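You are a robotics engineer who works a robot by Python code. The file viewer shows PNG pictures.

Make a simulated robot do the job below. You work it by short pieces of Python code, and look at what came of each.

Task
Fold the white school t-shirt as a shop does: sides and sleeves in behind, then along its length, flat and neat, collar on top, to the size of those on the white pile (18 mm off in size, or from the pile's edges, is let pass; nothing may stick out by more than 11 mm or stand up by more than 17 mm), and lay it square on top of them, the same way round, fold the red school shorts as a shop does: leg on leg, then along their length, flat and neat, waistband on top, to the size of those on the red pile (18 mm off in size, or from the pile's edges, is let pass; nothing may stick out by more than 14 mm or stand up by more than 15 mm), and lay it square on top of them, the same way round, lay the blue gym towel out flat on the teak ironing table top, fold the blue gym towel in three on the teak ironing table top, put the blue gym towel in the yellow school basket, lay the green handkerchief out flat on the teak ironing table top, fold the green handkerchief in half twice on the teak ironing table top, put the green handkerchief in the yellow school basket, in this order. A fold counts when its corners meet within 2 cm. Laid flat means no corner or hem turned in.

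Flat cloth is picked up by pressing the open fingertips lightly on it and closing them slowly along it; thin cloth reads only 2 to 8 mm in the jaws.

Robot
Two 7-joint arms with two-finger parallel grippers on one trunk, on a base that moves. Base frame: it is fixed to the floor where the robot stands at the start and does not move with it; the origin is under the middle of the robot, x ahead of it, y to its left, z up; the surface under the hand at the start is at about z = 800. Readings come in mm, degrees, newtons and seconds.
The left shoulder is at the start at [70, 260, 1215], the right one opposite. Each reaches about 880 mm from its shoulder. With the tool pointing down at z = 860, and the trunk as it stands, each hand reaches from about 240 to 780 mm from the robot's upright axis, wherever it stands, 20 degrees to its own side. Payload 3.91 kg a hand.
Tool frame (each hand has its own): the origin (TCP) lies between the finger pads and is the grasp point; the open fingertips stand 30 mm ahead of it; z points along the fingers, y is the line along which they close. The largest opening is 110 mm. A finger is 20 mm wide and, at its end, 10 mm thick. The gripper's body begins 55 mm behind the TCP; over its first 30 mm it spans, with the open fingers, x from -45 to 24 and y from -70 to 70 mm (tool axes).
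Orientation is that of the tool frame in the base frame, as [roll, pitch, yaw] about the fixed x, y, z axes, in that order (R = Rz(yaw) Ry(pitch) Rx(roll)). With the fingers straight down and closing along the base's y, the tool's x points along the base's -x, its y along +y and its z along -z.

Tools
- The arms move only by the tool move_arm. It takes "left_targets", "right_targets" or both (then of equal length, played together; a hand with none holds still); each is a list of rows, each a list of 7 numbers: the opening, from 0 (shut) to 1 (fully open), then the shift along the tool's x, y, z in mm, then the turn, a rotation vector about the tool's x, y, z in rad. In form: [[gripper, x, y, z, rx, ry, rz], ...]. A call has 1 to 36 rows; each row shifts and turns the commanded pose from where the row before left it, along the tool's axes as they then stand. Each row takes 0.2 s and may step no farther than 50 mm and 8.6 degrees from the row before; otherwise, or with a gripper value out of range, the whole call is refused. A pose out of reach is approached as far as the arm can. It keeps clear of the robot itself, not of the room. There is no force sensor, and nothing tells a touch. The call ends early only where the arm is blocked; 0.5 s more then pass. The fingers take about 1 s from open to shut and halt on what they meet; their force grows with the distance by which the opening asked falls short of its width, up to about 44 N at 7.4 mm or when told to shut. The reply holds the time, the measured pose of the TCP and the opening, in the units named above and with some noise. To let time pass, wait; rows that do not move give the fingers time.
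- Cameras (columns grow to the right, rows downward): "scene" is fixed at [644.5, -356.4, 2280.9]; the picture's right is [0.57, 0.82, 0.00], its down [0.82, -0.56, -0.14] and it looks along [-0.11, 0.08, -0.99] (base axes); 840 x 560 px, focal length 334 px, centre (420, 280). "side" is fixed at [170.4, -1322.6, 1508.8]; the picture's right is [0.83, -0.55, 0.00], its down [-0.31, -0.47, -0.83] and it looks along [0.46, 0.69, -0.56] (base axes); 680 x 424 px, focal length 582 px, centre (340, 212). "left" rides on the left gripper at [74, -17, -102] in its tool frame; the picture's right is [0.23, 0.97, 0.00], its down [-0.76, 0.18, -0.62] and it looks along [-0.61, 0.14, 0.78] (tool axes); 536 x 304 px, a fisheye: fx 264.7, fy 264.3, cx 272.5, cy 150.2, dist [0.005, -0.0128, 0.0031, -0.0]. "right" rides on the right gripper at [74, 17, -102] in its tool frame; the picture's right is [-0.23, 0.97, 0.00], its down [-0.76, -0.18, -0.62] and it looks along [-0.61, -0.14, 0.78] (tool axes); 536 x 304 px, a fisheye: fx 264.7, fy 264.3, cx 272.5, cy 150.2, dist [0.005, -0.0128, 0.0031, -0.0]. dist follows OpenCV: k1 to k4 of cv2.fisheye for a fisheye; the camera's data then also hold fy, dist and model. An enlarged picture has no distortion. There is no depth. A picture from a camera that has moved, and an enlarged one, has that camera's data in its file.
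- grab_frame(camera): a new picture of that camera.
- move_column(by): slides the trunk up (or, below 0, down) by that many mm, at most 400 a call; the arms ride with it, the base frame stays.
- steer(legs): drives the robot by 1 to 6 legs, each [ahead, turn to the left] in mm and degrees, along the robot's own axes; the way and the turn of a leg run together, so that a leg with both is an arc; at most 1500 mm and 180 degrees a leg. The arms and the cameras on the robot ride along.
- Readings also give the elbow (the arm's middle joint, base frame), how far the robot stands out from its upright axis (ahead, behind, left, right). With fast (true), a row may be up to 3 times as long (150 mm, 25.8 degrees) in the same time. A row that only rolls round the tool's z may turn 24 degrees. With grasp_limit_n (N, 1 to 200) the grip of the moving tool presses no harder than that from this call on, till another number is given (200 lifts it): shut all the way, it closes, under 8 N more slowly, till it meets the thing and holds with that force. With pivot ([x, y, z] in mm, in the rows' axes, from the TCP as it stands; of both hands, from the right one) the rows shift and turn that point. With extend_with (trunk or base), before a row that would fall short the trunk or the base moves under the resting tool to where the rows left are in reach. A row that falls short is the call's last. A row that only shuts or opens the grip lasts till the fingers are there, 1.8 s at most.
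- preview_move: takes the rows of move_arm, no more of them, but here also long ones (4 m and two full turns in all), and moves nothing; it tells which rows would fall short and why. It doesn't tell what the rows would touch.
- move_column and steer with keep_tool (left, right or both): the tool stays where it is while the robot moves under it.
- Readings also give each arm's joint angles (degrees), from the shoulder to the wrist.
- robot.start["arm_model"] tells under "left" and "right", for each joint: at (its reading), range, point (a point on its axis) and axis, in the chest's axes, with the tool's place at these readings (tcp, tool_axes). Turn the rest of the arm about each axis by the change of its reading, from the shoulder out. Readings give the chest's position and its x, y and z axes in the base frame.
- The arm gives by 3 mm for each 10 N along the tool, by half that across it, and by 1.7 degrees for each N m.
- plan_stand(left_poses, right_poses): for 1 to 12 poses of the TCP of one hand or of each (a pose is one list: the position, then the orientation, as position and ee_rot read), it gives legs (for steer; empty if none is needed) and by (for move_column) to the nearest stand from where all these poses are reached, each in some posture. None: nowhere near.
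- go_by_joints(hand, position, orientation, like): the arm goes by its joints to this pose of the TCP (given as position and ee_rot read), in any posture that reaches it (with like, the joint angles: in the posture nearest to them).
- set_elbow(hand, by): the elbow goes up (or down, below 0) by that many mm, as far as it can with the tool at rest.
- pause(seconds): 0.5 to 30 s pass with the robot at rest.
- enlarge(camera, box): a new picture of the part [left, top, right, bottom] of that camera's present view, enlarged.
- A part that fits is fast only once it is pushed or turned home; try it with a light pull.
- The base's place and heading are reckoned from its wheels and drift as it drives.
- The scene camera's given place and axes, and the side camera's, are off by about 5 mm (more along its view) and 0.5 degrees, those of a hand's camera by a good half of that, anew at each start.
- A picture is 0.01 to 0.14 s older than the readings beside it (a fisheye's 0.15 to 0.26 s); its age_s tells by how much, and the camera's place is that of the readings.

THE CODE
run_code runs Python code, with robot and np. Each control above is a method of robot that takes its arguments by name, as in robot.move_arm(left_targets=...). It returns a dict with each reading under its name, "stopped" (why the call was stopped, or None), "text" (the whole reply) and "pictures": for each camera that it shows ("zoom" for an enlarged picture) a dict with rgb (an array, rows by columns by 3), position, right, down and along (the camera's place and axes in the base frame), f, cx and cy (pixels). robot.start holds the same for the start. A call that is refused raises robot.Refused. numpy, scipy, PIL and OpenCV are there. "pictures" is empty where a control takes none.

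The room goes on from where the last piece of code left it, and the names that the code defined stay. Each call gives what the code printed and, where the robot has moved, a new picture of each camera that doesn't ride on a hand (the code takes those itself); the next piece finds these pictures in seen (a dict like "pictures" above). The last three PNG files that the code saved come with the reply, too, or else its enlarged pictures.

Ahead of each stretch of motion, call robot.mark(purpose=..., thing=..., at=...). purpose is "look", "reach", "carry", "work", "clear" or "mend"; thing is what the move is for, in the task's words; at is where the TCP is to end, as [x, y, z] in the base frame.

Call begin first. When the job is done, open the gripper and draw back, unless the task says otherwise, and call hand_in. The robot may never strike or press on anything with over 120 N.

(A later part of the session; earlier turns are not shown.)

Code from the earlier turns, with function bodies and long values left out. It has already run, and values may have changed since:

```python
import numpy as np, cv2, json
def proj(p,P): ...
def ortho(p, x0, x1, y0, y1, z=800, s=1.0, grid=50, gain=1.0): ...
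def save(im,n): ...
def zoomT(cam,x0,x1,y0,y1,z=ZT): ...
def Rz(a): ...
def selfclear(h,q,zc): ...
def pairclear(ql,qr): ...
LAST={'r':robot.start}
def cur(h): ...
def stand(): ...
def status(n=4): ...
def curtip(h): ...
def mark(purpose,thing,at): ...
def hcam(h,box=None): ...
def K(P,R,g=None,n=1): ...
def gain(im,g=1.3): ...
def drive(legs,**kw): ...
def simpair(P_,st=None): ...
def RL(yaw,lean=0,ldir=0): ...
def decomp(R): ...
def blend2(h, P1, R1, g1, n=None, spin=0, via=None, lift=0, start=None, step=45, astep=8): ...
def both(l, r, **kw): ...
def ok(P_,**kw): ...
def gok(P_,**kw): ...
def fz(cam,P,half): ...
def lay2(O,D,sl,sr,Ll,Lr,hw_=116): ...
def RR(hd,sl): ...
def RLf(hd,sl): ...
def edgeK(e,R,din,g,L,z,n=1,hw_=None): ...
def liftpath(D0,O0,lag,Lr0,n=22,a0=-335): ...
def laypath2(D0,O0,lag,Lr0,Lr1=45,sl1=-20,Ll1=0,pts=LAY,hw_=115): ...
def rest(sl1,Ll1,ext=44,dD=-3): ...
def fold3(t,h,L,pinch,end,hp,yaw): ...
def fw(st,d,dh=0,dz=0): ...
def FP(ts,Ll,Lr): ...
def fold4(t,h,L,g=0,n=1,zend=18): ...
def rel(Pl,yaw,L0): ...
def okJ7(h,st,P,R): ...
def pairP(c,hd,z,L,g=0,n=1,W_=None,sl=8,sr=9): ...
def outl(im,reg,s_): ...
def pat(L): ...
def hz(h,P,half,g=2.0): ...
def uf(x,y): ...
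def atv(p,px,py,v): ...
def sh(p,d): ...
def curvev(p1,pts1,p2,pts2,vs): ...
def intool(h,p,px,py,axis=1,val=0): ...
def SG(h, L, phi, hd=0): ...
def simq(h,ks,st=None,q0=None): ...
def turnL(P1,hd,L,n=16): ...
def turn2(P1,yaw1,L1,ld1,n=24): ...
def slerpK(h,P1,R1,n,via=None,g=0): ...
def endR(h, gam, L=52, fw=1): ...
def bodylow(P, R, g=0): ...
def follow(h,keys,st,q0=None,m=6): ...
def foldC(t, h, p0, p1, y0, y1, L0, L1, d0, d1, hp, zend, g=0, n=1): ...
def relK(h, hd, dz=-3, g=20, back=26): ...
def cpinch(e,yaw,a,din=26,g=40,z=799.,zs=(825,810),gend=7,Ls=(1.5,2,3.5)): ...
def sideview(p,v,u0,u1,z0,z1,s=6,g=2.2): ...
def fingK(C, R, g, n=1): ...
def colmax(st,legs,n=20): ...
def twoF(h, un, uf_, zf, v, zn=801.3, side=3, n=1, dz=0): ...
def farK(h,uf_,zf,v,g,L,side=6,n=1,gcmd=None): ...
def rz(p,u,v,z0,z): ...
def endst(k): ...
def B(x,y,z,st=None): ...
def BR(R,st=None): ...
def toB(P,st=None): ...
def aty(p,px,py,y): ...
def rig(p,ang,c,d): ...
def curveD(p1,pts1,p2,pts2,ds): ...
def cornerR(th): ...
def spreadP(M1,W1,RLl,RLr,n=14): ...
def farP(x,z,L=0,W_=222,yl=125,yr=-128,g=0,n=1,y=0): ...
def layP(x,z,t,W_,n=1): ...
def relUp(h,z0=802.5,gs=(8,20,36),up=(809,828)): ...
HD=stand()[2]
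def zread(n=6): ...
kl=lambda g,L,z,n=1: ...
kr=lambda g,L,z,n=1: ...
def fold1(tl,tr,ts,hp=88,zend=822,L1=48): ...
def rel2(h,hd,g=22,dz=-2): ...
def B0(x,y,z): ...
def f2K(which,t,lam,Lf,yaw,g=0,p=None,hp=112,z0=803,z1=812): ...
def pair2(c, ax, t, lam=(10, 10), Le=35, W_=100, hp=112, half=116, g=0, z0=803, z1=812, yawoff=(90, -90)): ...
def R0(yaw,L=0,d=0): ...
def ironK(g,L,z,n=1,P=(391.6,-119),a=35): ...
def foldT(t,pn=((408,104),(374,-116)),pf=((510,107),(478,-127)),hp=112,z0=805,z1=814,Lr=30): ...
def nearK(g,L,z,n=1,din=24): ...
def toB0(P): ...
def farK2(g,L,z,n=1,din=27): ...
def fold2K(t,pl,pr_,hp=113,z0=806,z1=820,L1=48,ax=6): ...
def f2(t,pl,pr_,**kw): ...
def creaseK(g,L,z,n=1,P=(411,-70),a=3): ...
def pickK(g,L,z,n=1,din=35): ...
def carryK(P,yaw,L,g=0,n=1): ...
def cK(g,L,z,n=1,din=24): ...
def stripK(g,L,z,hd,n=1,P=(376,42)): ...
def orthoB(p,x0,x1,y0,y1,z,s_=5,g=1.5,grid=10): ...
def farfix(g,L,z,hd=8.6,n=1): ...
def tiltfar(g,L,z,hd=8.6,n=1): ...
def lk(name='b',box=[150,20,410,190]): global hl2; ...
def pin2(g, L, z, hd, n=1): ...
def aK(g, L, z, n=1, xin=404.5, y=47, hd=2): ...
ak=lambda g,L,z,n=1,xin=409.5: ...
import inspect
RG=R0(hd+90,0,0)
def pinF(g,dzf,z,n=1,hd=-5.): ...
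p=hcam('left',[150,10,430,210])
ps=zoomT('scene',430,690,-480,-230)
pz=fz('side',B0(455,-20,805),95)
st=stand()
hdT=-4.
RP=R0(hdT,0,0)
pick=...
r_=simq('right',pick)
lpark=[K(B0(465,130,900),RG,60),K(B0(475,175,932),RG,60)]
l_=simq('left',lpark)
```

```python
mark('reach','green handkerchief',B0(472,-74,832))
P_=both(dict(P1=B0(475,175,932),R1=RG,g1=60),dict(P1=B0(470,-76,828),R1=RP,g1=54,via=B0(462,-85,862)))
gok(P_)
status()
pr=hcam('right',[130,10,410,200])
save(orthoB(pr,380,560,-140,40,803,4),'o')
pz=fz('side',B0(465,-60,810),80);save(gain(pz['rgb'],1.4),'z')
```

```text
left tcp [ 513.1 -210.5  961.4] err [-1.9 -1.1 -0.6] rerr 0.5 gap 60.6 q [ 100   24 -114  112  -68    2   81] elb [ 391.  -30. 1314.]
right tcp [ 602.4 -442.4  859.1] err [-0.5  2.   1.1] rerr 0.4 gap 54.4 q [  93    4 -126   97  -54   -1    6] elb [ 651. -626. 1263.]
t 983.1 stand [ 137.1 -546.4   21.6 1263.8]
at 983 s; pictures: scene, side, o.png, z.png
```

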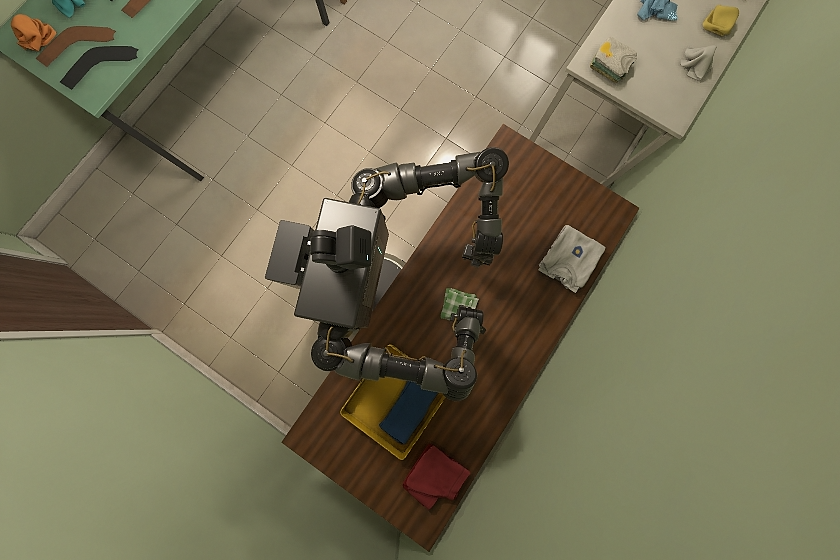

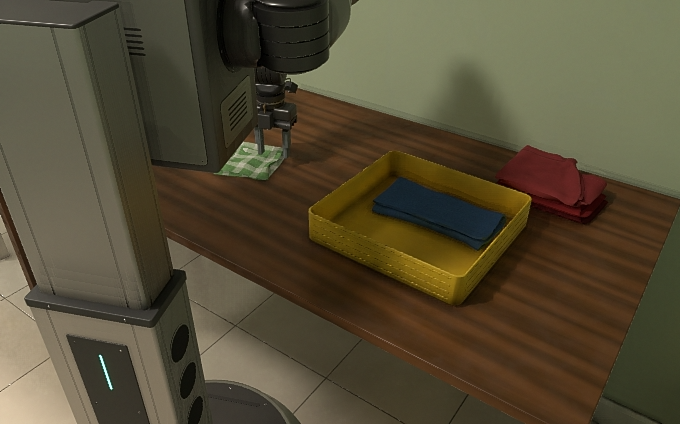

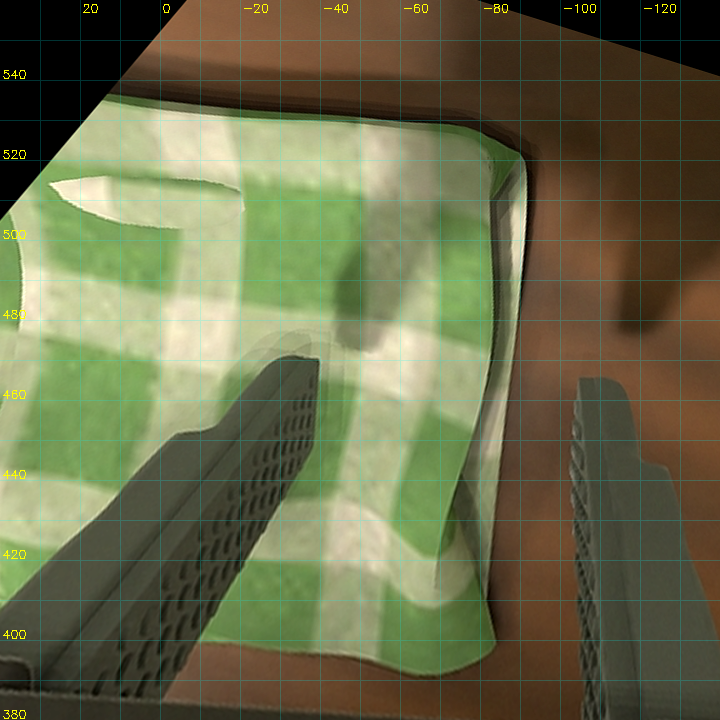

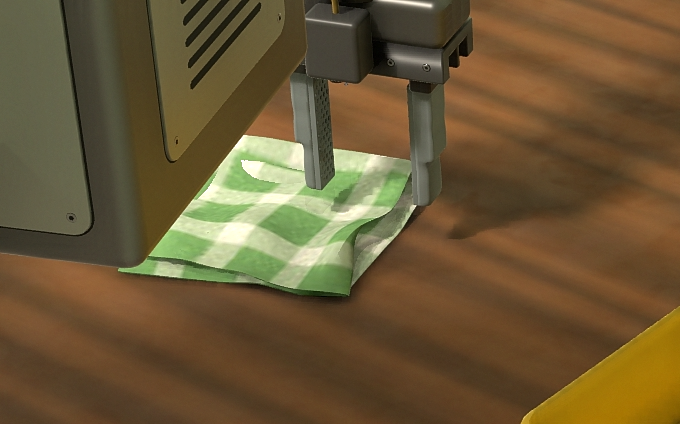

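```python
nT=np.array([np.cos(np.radians(hdT+90)),np.sin(np.radians(hdT+90))]);PI=np.array([472,-87.5])+nT*43
def pinR(g,z,n=1,gc=None):
    # inner pad fixed at PI with height z; outer pad lower
    L=min(4,np.degrees(np.arcsin(2.1/max(g,10))))
    return K(B0(*(PI-nT*g/2),z-g/2*np.sin(np.radians(L))),R0(hdT,L,hdT+90),g if gc is None else gc,n)
k=pinR(54,800);print(k[1][:,1],Rz(HD)@[*nT,0])
assert (k[1][:,1]@(Rz(HD)@[*nT,0]))*k[1][2,1]>0
gok({'right':[pinR(54,815),pinR(54,805),pinR(54,800,2),pinR(47,800),pinR(40,800),pinR(33,800),pinR(26,800)]})
status()
pr=hcam('right',[150,20,400,190]);save(gain(pr['rgb'],1.4),'r')
pz=fz('side',B0(465,-40,810),80);save(gain(pz['rgb'],1.4),'z')
pl=hcam('left',[150,60,420,260]);save(gain(pl['rgb'],1.2),'l')
```

```text
[ 0.3  -0.95 -0.04] [-0.3   0.95  0.  ]
left tcp [ 512.8 -210.8  961.6] err [-2.2 -1.5 -0.4] rerr 0.5 gap 60.6 q [ 101   24 -113  112  -69    3   81] elb [ 389.  -32. 1309.]
right tcp [ 599.2 -426.4  831.6] err [-1.3  1.4  2.6] rerr 0.2 gap 24.6 q [  88    6 -123   94  -53   -4    1] elb [ 655. -634. 1226.]
t 985.4 stand [ 136.7 -547.    21.6 1253.3]
at 985 s; pictures: scene, side, r.png, z.png, l.png
```

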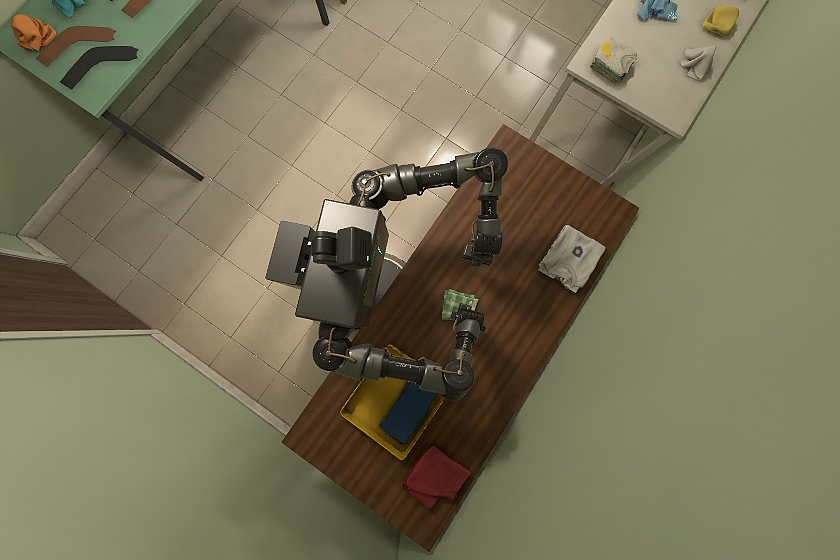

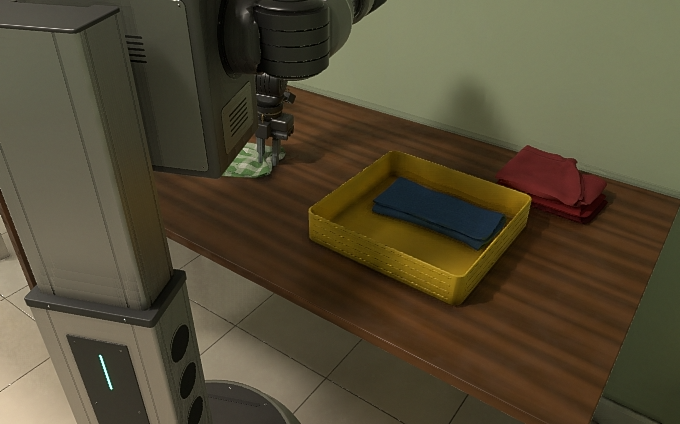

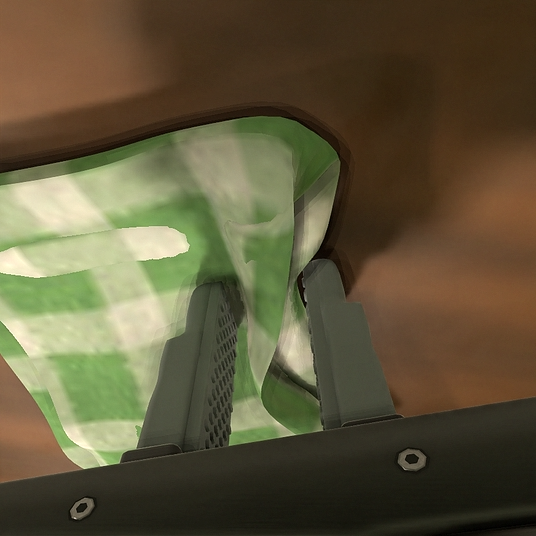

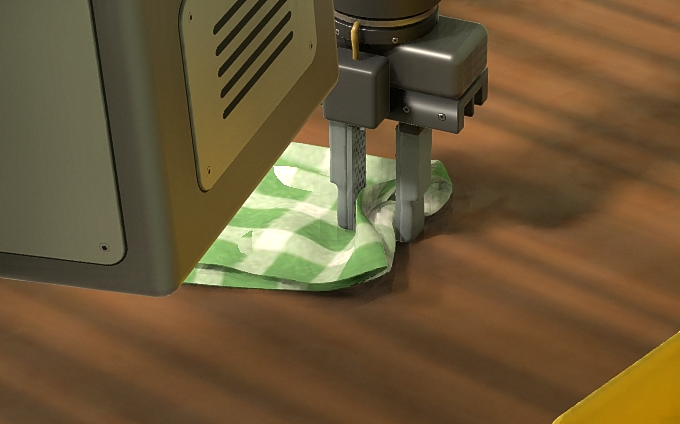

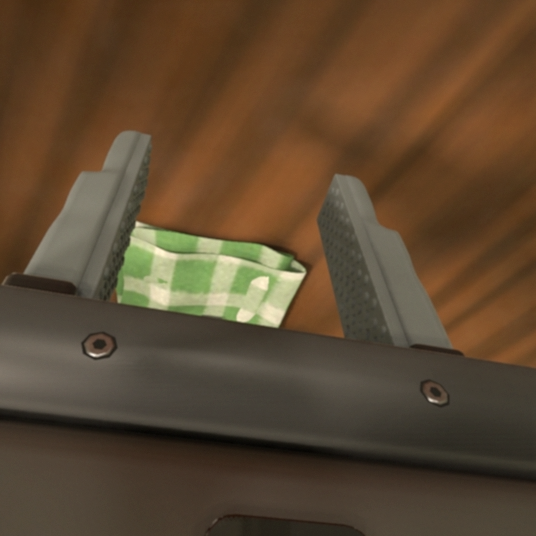

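```python
gok({'right':[pinR(19,800),pinR(12,800),pinR(7,800,1,5),pinR(6,800,3,0)]})
status()
mark('carry','green handkerchief',B0(472,-45,1030))
c=PI-nT*3
gok({'right':[K(B0(*c,810),RP,0),K(B0(*(c+nT*2),828),RP,0),K(B0(*(c+nT*6),848),RP,0)]})
status()
pr=hcam('right',[130,10,400,190]);save(gain(pr['rgb'],1.4),'r')
pz=fz('side',B0(465,-30,825),90);save(gain(pz['rgb'],1.4),'z')
pl=hcam('left',[180,120,360,260]);save(gain(pl['rgb'],1.2),'l')
```

```text
left tcp [ 512.7 -210.9  961.6] err [-2.3 -1.5 -0.4] rerr 0.5 gap 60.6 q [ 101   24 -113  112  -69    3   81] elb [ 389.  -32. 1309.]
right tcp [ 596.7 -418.2  831.2] err [-0.8  0.2  1.5] rerr 0.1 gap 2.4 q [  88    5 -122   93  -54   -4    2] elb [ 651. -629. 1224.]
t 987.1 stand [ 136.6 -547.1   21.6 1253.3]
left tcp [ 513.  -209.9  961.3] err [-2.  -0.6 -0.7] rerr 0.6 gap 60.6 q [ 101   24 -113  112  -69    3   81] elb [ 389.  -32. 1309.]
right tcp [ 593.8 -407.9  876.8] err [-1.3  2.7 -1.2] rerr 0.4 gap 2.4 q [  93    2 -119   95  -60    1    6] elb [ 646. -609. 1261.]
t 988.2 stand [ 136.5 -544.7   21.6 1254.9]
at 988 s; pictures: scene, side, r.png, z.png, l.png
```

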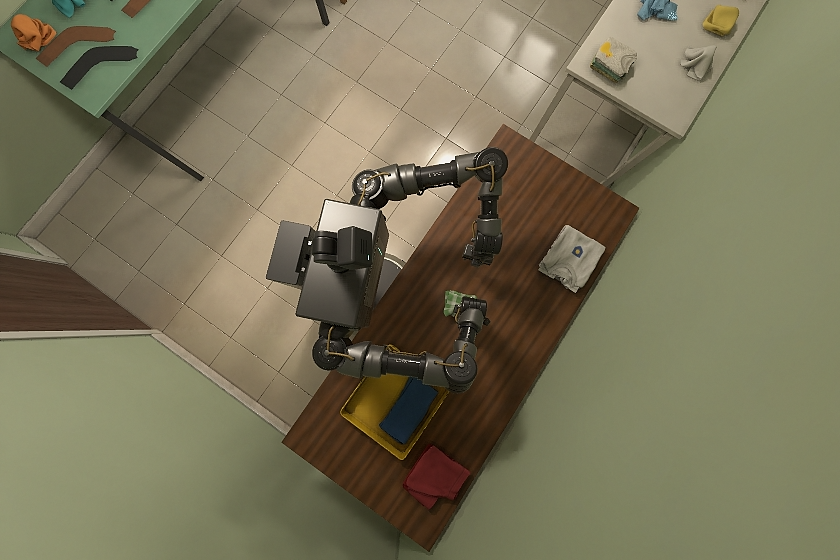

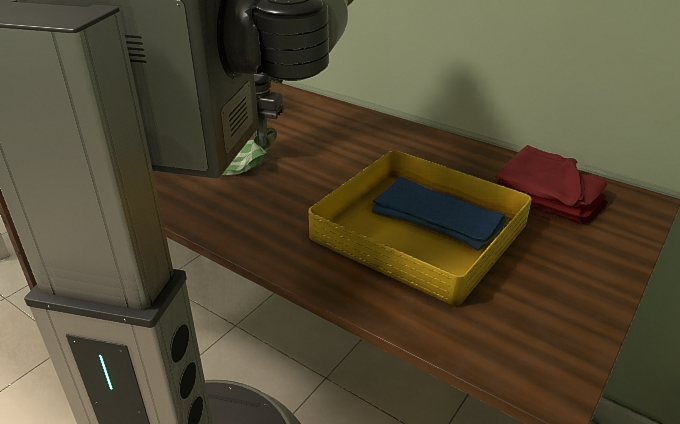

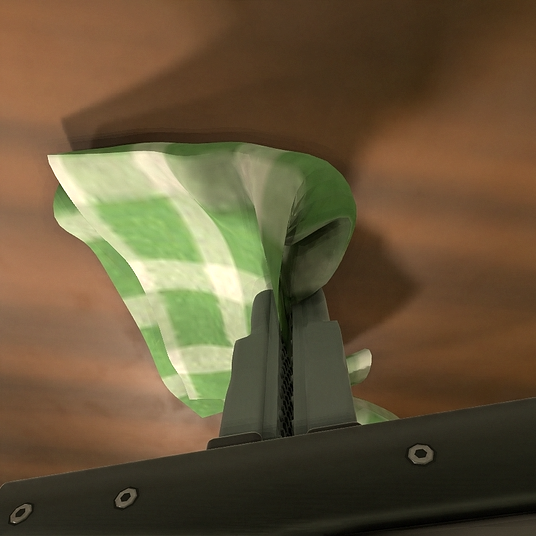

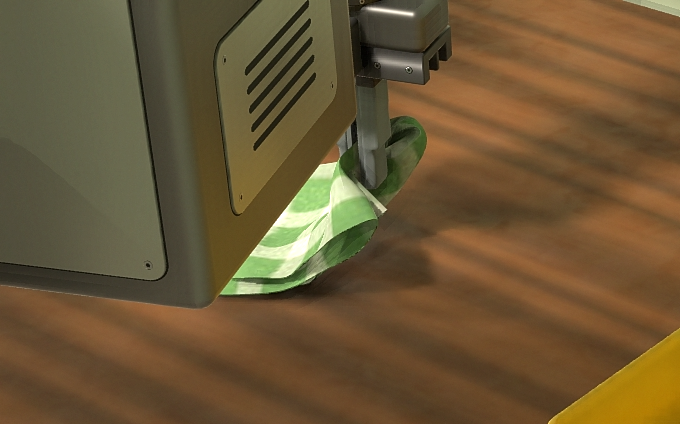

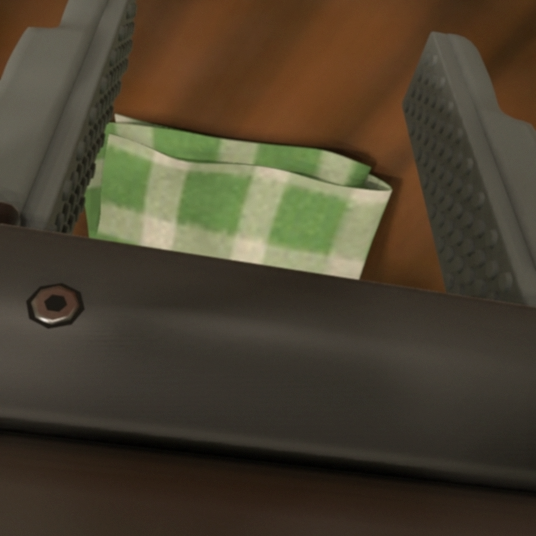

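```python
gok({'right':[K(B0(*(c+nT*12),872),RP,0),K(B0(*(c+nT*17),900),RP,0),K(B0(*(c+nT*17),932),RP,0),K(B0(*(c+nT*8),966),RP,0),K(B0(*(c-nT*8),990),RP,0),K(B0(*(c-nT*22),998),RP,0)]})
status()
pr=hcam('right',[130,10,420,200]);save(gain(pr['rgb'],1.4),'r')
pz=fz('side',B0(465,-60,950),110);save(gain(pz['rgb'],1.4),'z')
pl=hcam('left');save(gain(pl['rgb'],1.2),'l')
```

```text
left tcp [ 513.1 -210.4  961.3] err [-1.9 -1.  -0.7] rerr 0.5 gap 60.6 q [ 101   24 -113  112  -69    3   81] elb [ 386.  -31. 1310.]
right tcp [ 603.9 -437.8 1029.3] err [ 0.4 -0.5  1.3] rerr 0.4 gap 2.4 q [ 110    9 -110  107  -68   14   11] elb [ 643. -662. 1371.]
t 990.0 stand [ 136.4 -546.2   21.6 1252.6]
at 991 s; pictures: scene, side, r.png, z.png, l.png
```

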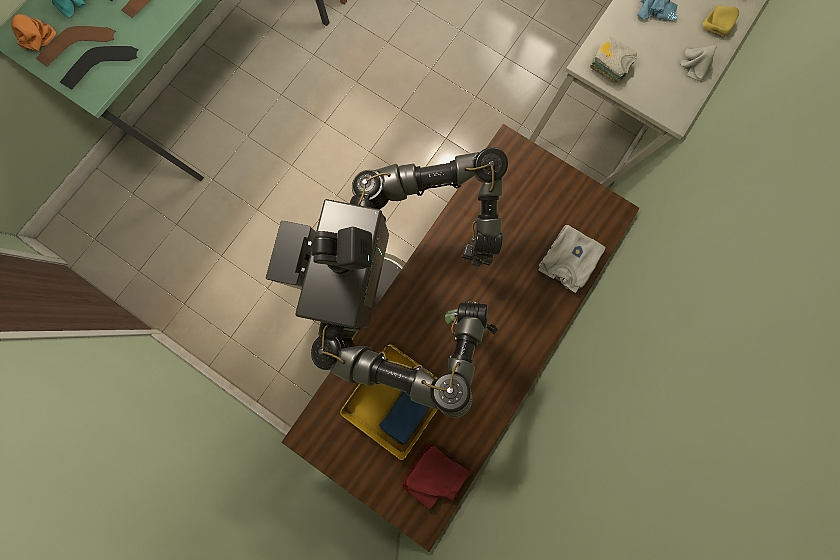

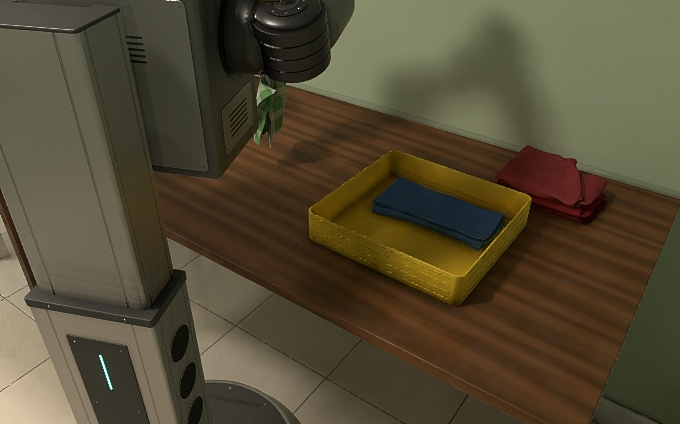

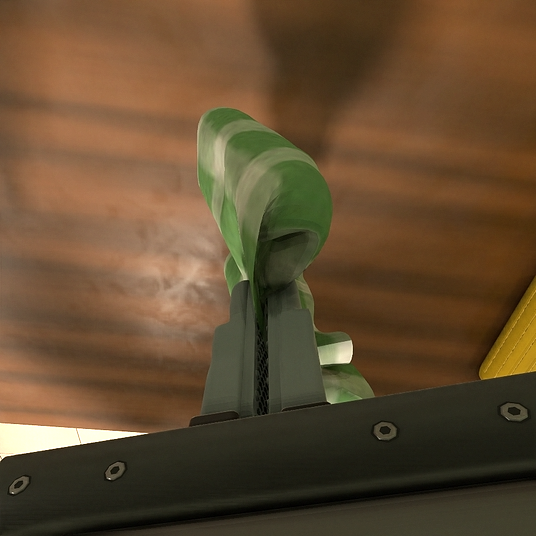

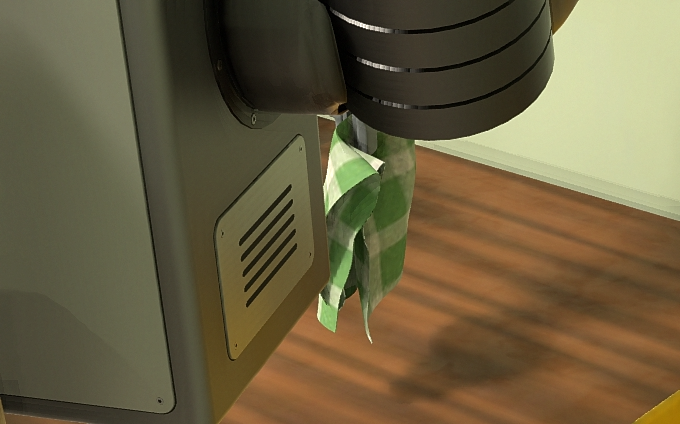

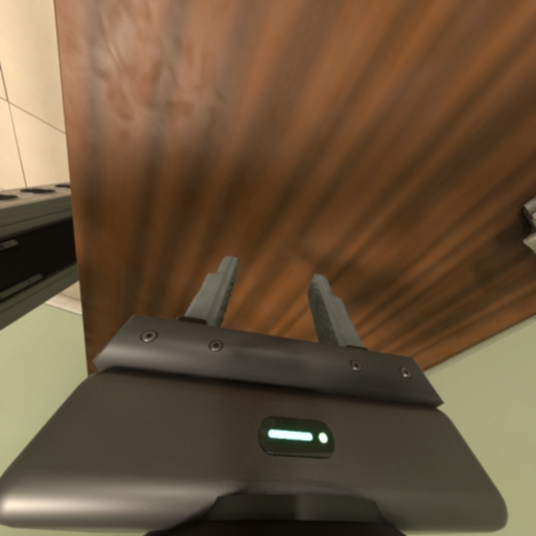

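```python
def ray(p,uv):
    r=np.array(p['along'])+np.array(p['right'])*(uv[0]-p['cx'])/p['f']+np.array(p['down'])*(uv[1]-p['cy'])/p['f'];return np.array(p['position']),r/np.linalg.norm(r)
T0=curtip('right');print('tip',T0,toB0(T0),proj(pz,T0))
for uv in[(371,343),(333,333),(318,318),(384,165),(403,270),(345,298)]:
    o_,r_=ray(pz,uv)
    out=[]
    for xb in(400,420,440,470,530):
        # intersect with plane B0 x = xb
        a=toB0(o_);b=toB0(o_+r_*1000)-a;t=(xb-a[0])/b[0];out.append((a+b*t).round())
    print(uv,out)
ps=zoomT('scene',480,700,-560,-340,z=930);save(gain(ps['rgb'],1.4),'s')
```

```text
tip [ 603.57 -437.3   998.  ] [473.26 -69.54 998.  ] [353.92 150.32]
(371, 343) [array([ 400., -101.,  881.]), array([420., -93., 870.]), array([440., -85., 858.]), array([470., -74., 841.]), array([530., -50., 807.])]
(333, 333) [array([400., -72., 886.]), array([420., -63., 874.]), array([440., -55., 863.]), array([470., -43., 846.]), array([530., -17., 812.])]
(318, 318) [array([400., -61., 897.]), array([420., -52., 885.]), array([440., -44., 874.]), array([470., -31., 858.]), array([530.,  -5., 824.])]
(384, 165) [array([ 400., -120., 1021.]), array([ 420., -112., 1013.]), array([ 440., -105., 1004.]), array([470., -93., 990.]), array([530., -71., 964.])]
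(403, 270) [array([ 400., -129.,  943.]), array([ 420., -122.,  933.]), array([ 440., -114.,  923.]), array([ 470., -103.,  907.]), array([530., -81., 877.])]
(345, 298) [array([400., -83., 916.]), array([420., -75., 905.]), array([440., -67., 894.]), array([470., -55., 878.]), array([530., -30., 845.])]
at 991 s; pictures: s.png
```

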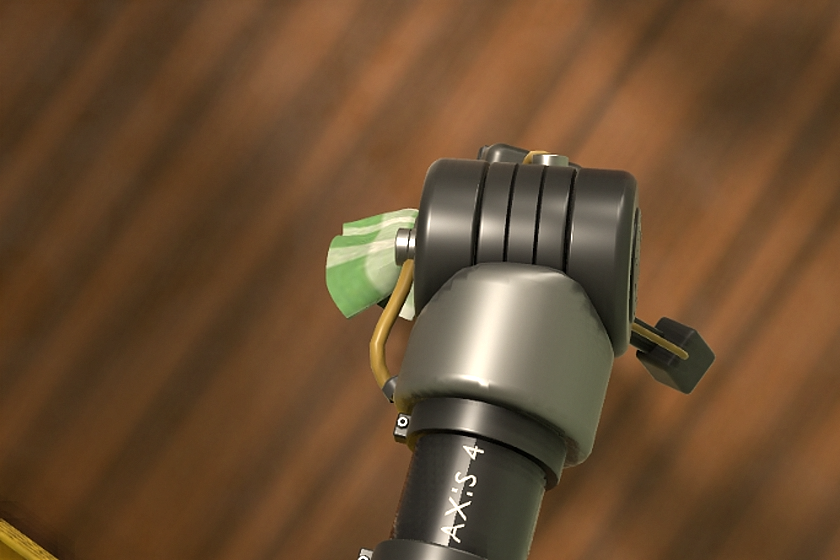

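```python
mark('carry','green handkerchief',(506,-770,1030))
gok({'right':[K(B0(468,-92,1012),R0(-2,0,0),0),K(B0(460,-118,1022),R0(2,0,0),0)]})
st=stand();print(colmax(st,[[0,-33]]))
drive([[0,-33]])
status()
pr=hcam('right');save(gain(pr['rgb'],1.3),'r')
save(ortho(pr,380,760,-1070,-660,z=866,s=2,grid=20,gain=1.3),'o')
pz=fz('side',curtip('right')-[0,0,70],120);save(gain(pz['rgb'],1.4),'z')
```

```text
130
left tcp [ 632.5 -455.2  962.2] err [-0.7  0.3 -0.6] rerr 0.0 gap 60.6 q [ 101   24 -113  112  -69    3   81] elb [ 618. -238. 1311.]
right tcp [ 570.2 -741.7 1051.9] err [-0.6  0.2 -0.4] rerr 0.0 gap 2.4 q [ 114   17 -111  114  -68   15    5] elb [ 487. -952. 1393.]
t 993.8 stand [ 136.7 -545.    -9.8 1255.1]
at 995 s; pictures: scene, side, r.png, o.png, z.png
```

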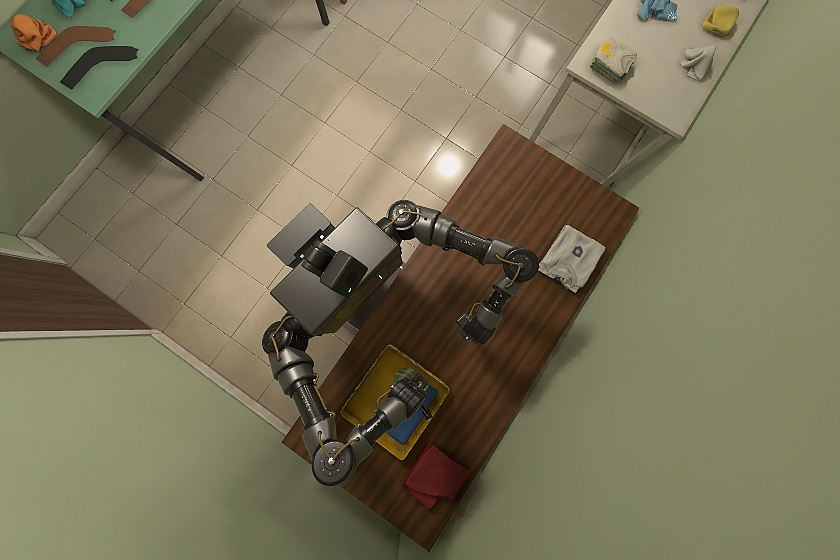

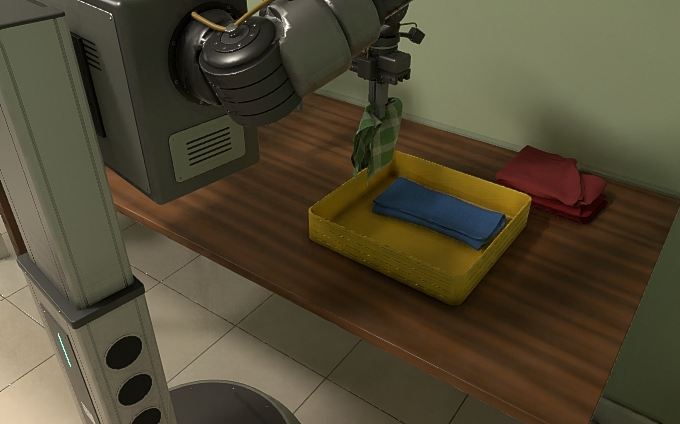

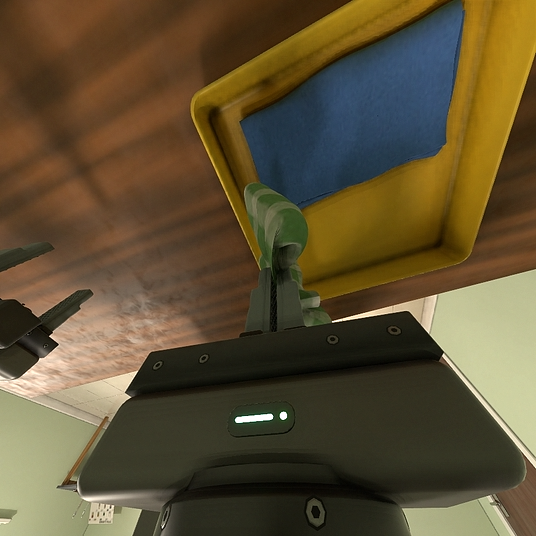

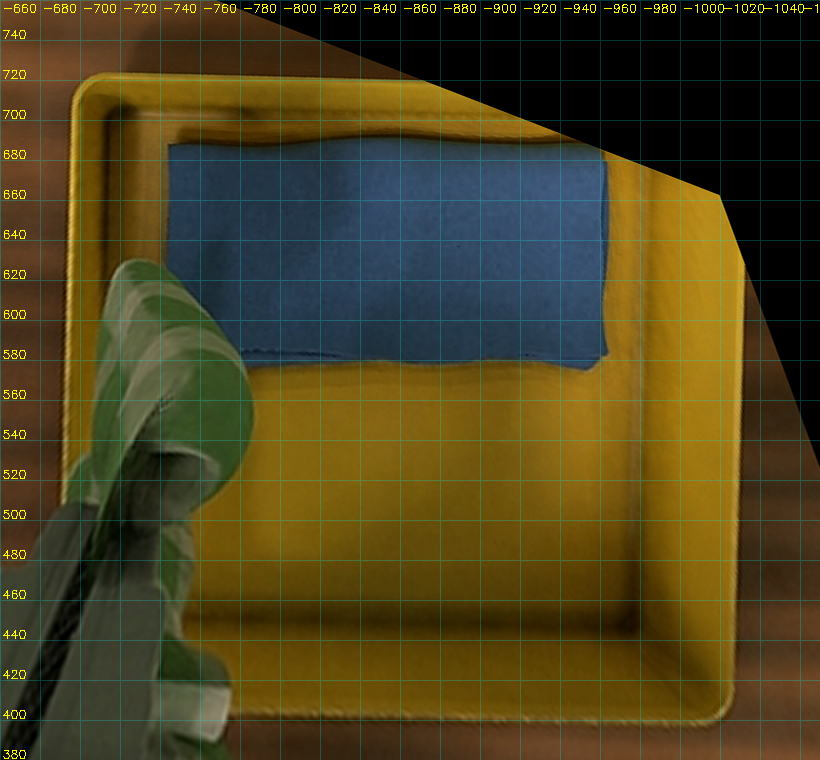

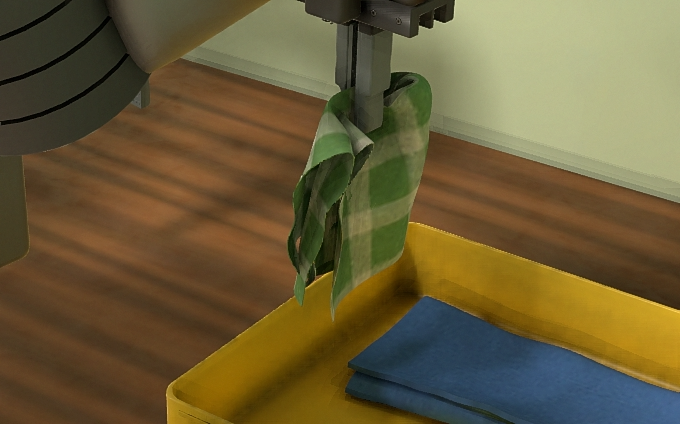

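```python
save(ortho(pr,380,760,-1070,-660,z=808,s=2,grid=20,gain=1.5),'o')
print(curtip('right'),decomp(cur('right')[1]))
```

```text
[ 570.63 -741.84 1022.26] (array([0., 0., 0.]), np.float64(-7.912992473424835))
at 995 s; pictures: o.png
```

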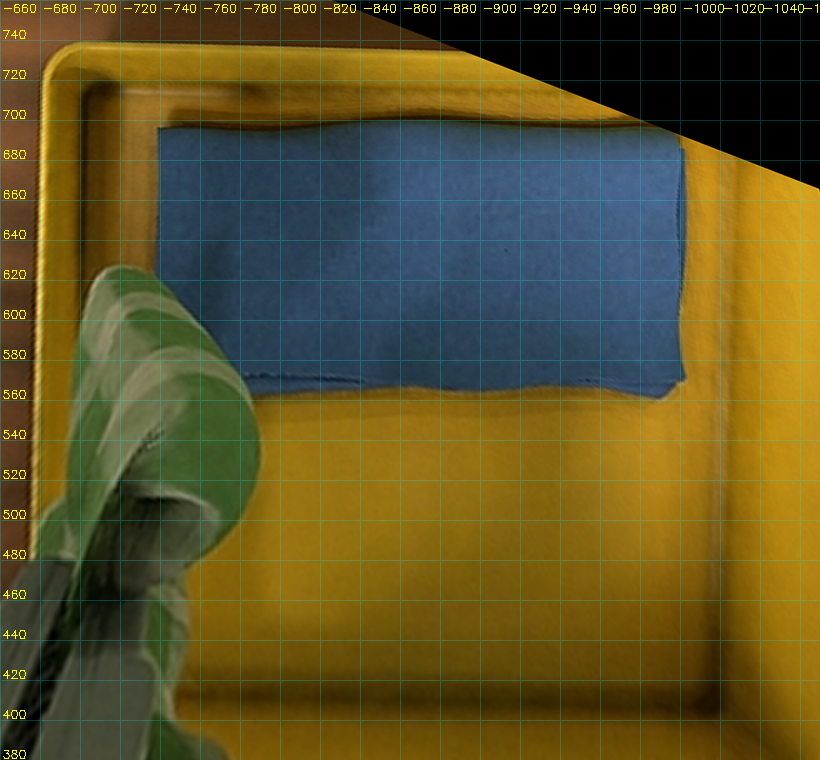

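```python
RB=RL(-3.5)
mark('carry','green handkerchief',(496,-925,842))
ks=[K((548,-748,1020),RL(-6.5),0),K((520,-757,1012),RL(-5),0),K((503,-763,992),RB,0),K((500,-765,968),RB,0),K((499.5,-772,948),RB,0),K((499,-789,933),RB,0),K((499,-810,921),RB,0),K((498.5,-832,909),RB,0),K((498,-853,896),RB,0),K((497.5,-872,882),RB,0)]
print(simq('right',ks)[-1])
gok({'right':ks})
status()
pr=hcam('right',[130,10,420,200]);save(gain(pr['rgb'],1.5),'r')
pz=fz('side',(495,-850,850),120);save(gain(pz['rgb'],1.5),'z')
ps=zoomT('scene',390,600,-960,-700,z=830);save(gain(ps['rgb'],1.5),'s')
```

```text
(True, [99, 37, -123, 125, -63, -9, -13])
left tcp [ 632.3 -456.6  962.9] err [-0.9 -1.1  0.1] rerr 0.1 gap 60.6 q [ 101   24 -113  112  -69    3   81] elb [ 620. -235. 1313.]
right tcp [ 497.8 -871.6  912.8] err [0.3 0.4 0.8] rerr 0.2 gap 2.4 q [  99   37 -123  125  -63   -9  -12] elb [  441. -1072.  1288.]
t 997.3 stand [ 136.4 -546.6   -9.7 1253.5]
at 998 s; pictures: scene, side, r.png, z.png, s.png
```

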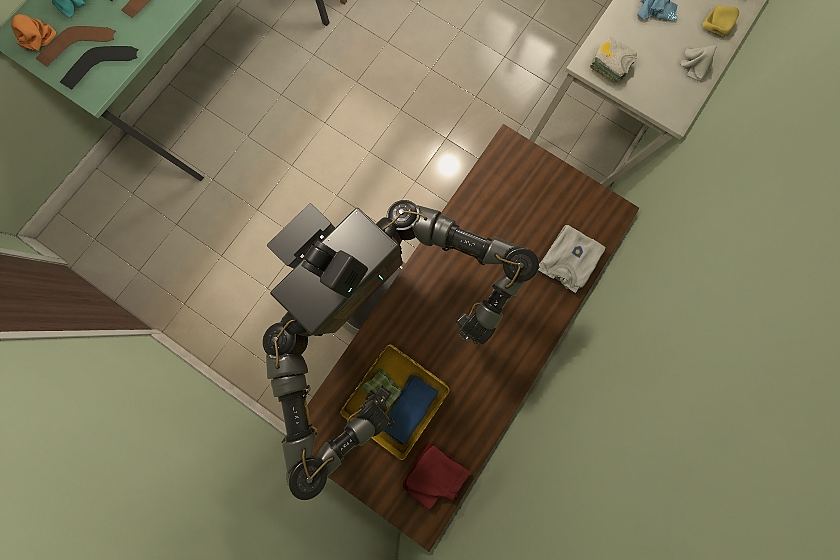

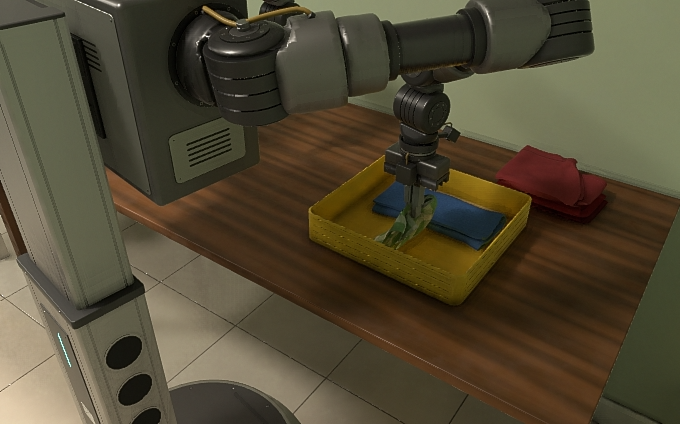

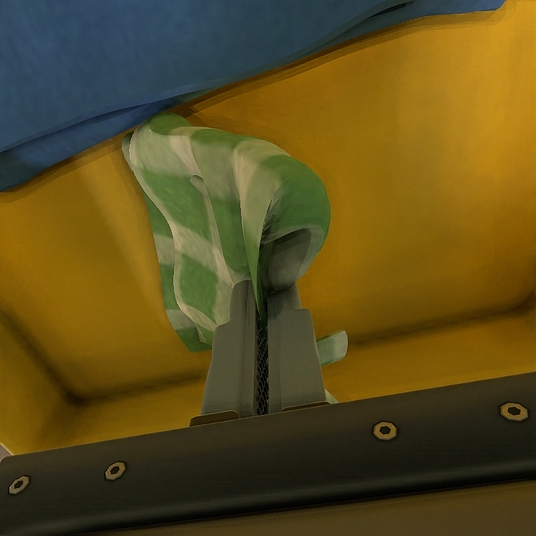

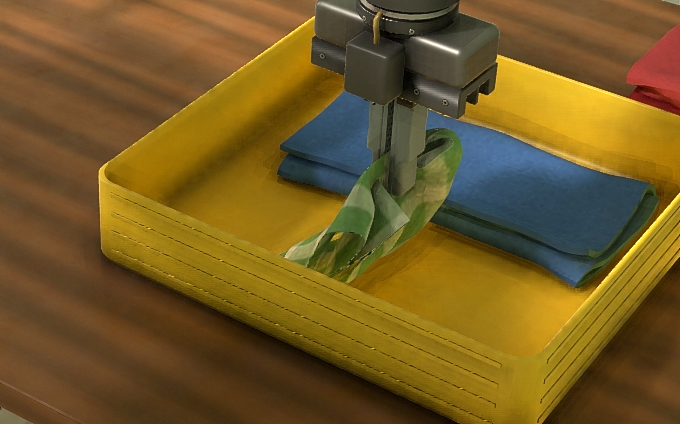

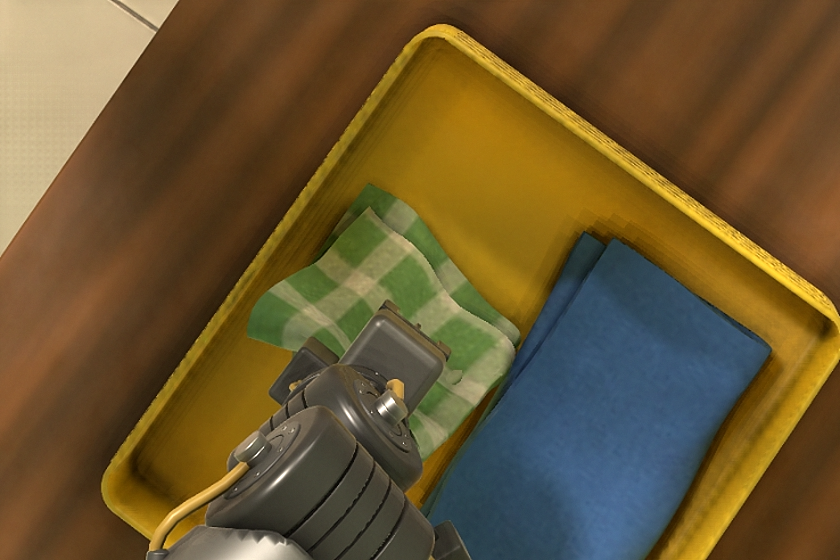

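```python
ks=[K((497,-891,868),RB,0),K((496.5,-909,853),RB,0),K((496,-924,839),RB,0),K((496,-931,827),RB,0),K((496,-933,818),RB,0)]
gok({'right':ks})
status()
pr=hcam('right',[130,10,420,200]);save(gain(pr['rgb'],1.5),'r')
pz=fz('side',(495,-900,840),100);save(gain(pz['rgb'],1.5),'z')
ps=zoomT('scene',390,600,-1020,-780,z=815);save(ortho(ps,390,600,-1030,-790,z=806,s=4,grid=10,gain=1.6),'s')
```

```text
left tcp [ 632.3 -456.   962.5] err [-0.9 -0.5 -0.3] rerr 0.1 gap 60.6 q [ 101   24 -114  112  -68    3   81] elb [ 617. -236. 1313.]
right tcp [ 497.5 -932.9  849.7] err [1.5 0.1 1.7] rerr 0.3 gap 2.4 q [  89   45 -122  115  -60  -14  -30] elb [  401. -1106.  1235.]
t 999.1 stand [ 138.1 -545.4   -9.7 1257.2]
at 999 s; pictures: scene, side, r.png, z.png, s.png
```

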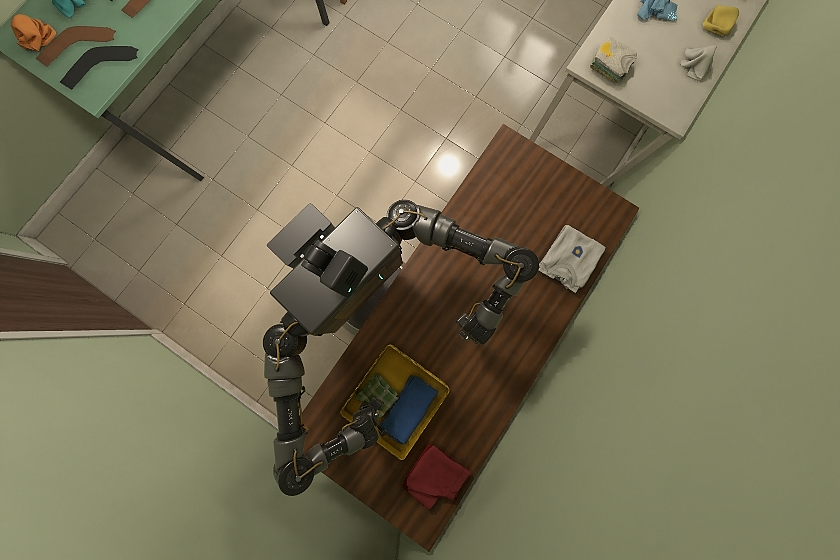

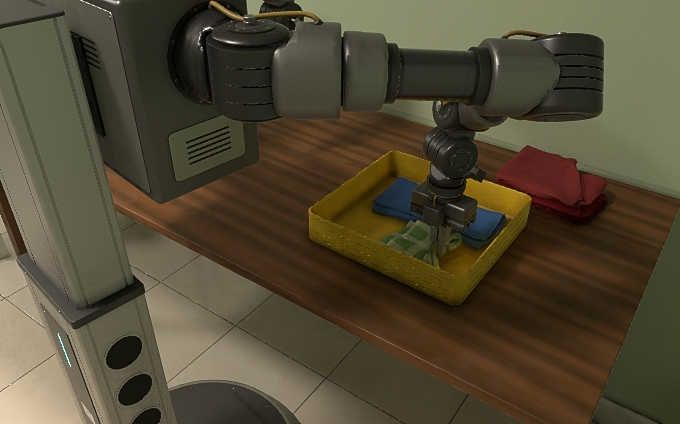

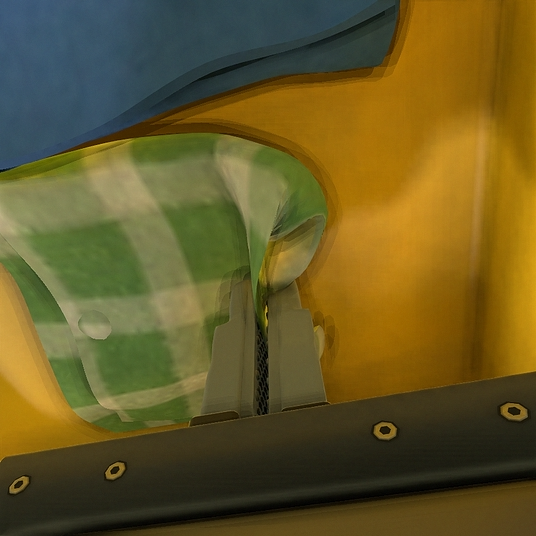

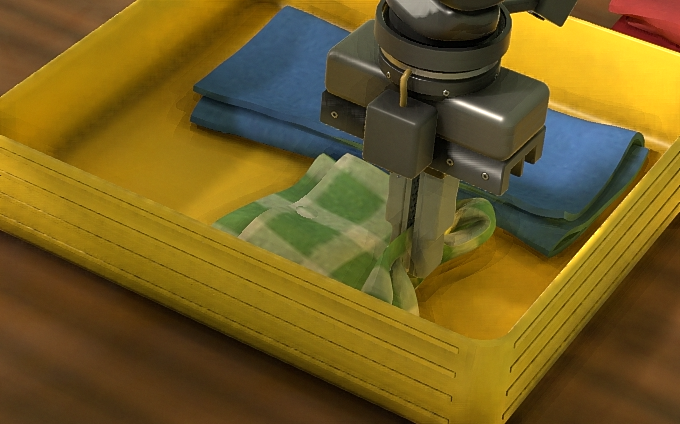

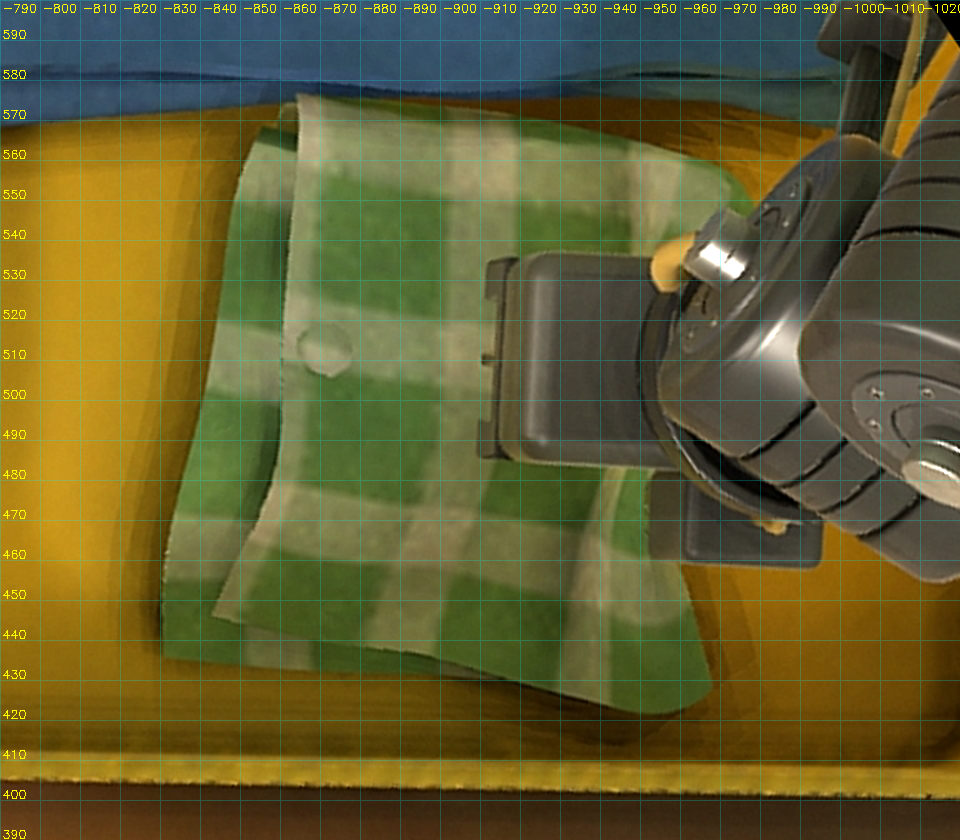

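```python
pr=hcam('right',[110,60,270,190]);save(gain(pr['rgb'],1.8),'r')
pl=hcam('left');print(proj(pl,np.array([[436,-830,808],[570,-855,808.]])));save(gain(pl['rgb'],1.3),'l')
ps=zoomT('scene',410,500,-900,-810,z=810);save(ortho(ps,410,500,-910,-810,z=806,s=8,grid=0,gain=1.9),'s')
```

```text
[[204.71 380.27]
 [256.6  384.29]]
at 999 s; pictures: r.png, l.png, s.png
```

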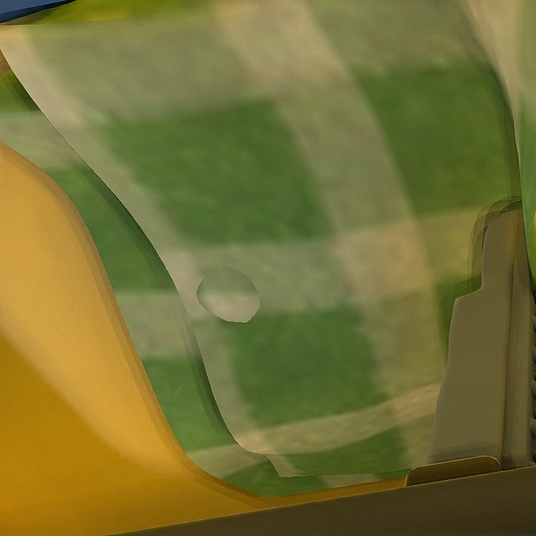

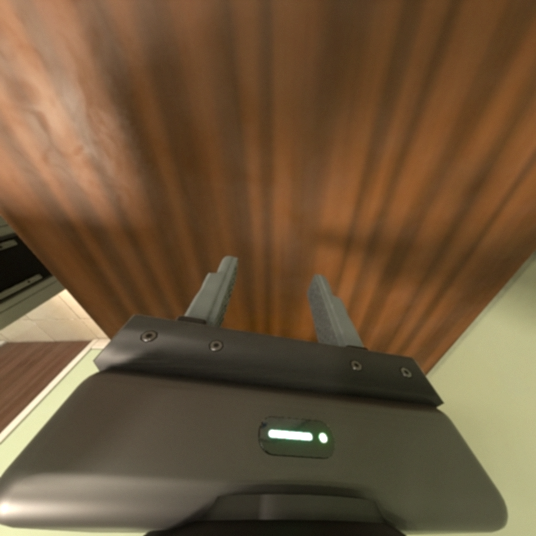

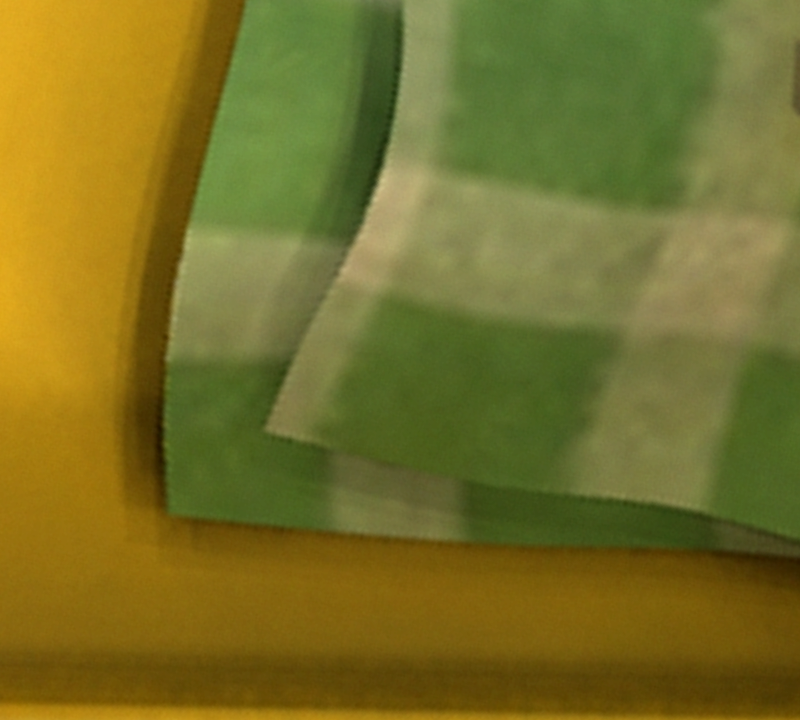

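```python
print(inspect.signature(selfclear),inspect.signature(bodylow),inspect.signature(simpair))
print(decomp(cur('left')[1]),curtip('left'))
qr=np.radians(LAST['r']['right_joint angles'])
for u,yaw,L in[(470,85,45),(490,80,45),(500,75,45),(490,90,40),(520,70,45)]:
    R=RL(yaw,L,yaw);P=np.array([u,-742,882.]);cam=P-132*R[:,2]+74*R[:,0]-17*R[:,1]
    ks=blend2('left',P,R,90,lift=15);r_=simq('left',ks)
    print(u,yaw,L,cam.round(),all(a for a,b in r_),r_[-1][1],round(pairclear(np.radians(r_[-1][1]),qr)),ok({'left':ks})[0])
```

```text
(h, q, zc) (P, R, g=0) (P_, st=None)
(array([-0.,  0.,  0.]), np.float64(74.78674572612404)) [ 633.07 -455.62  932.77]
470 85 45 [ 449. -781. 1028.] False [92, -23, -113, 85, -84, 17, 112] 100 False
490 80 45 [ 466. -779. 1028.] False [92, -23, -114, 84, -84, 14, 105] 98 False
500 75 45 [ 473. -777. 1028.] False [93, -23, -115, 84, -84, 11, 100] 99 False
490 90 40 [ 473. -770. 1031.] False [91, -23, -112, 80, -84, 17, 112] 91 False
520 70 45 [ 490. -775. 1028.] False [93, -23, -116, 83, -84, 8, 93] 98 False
at 999 s; pictures: scene, side
```

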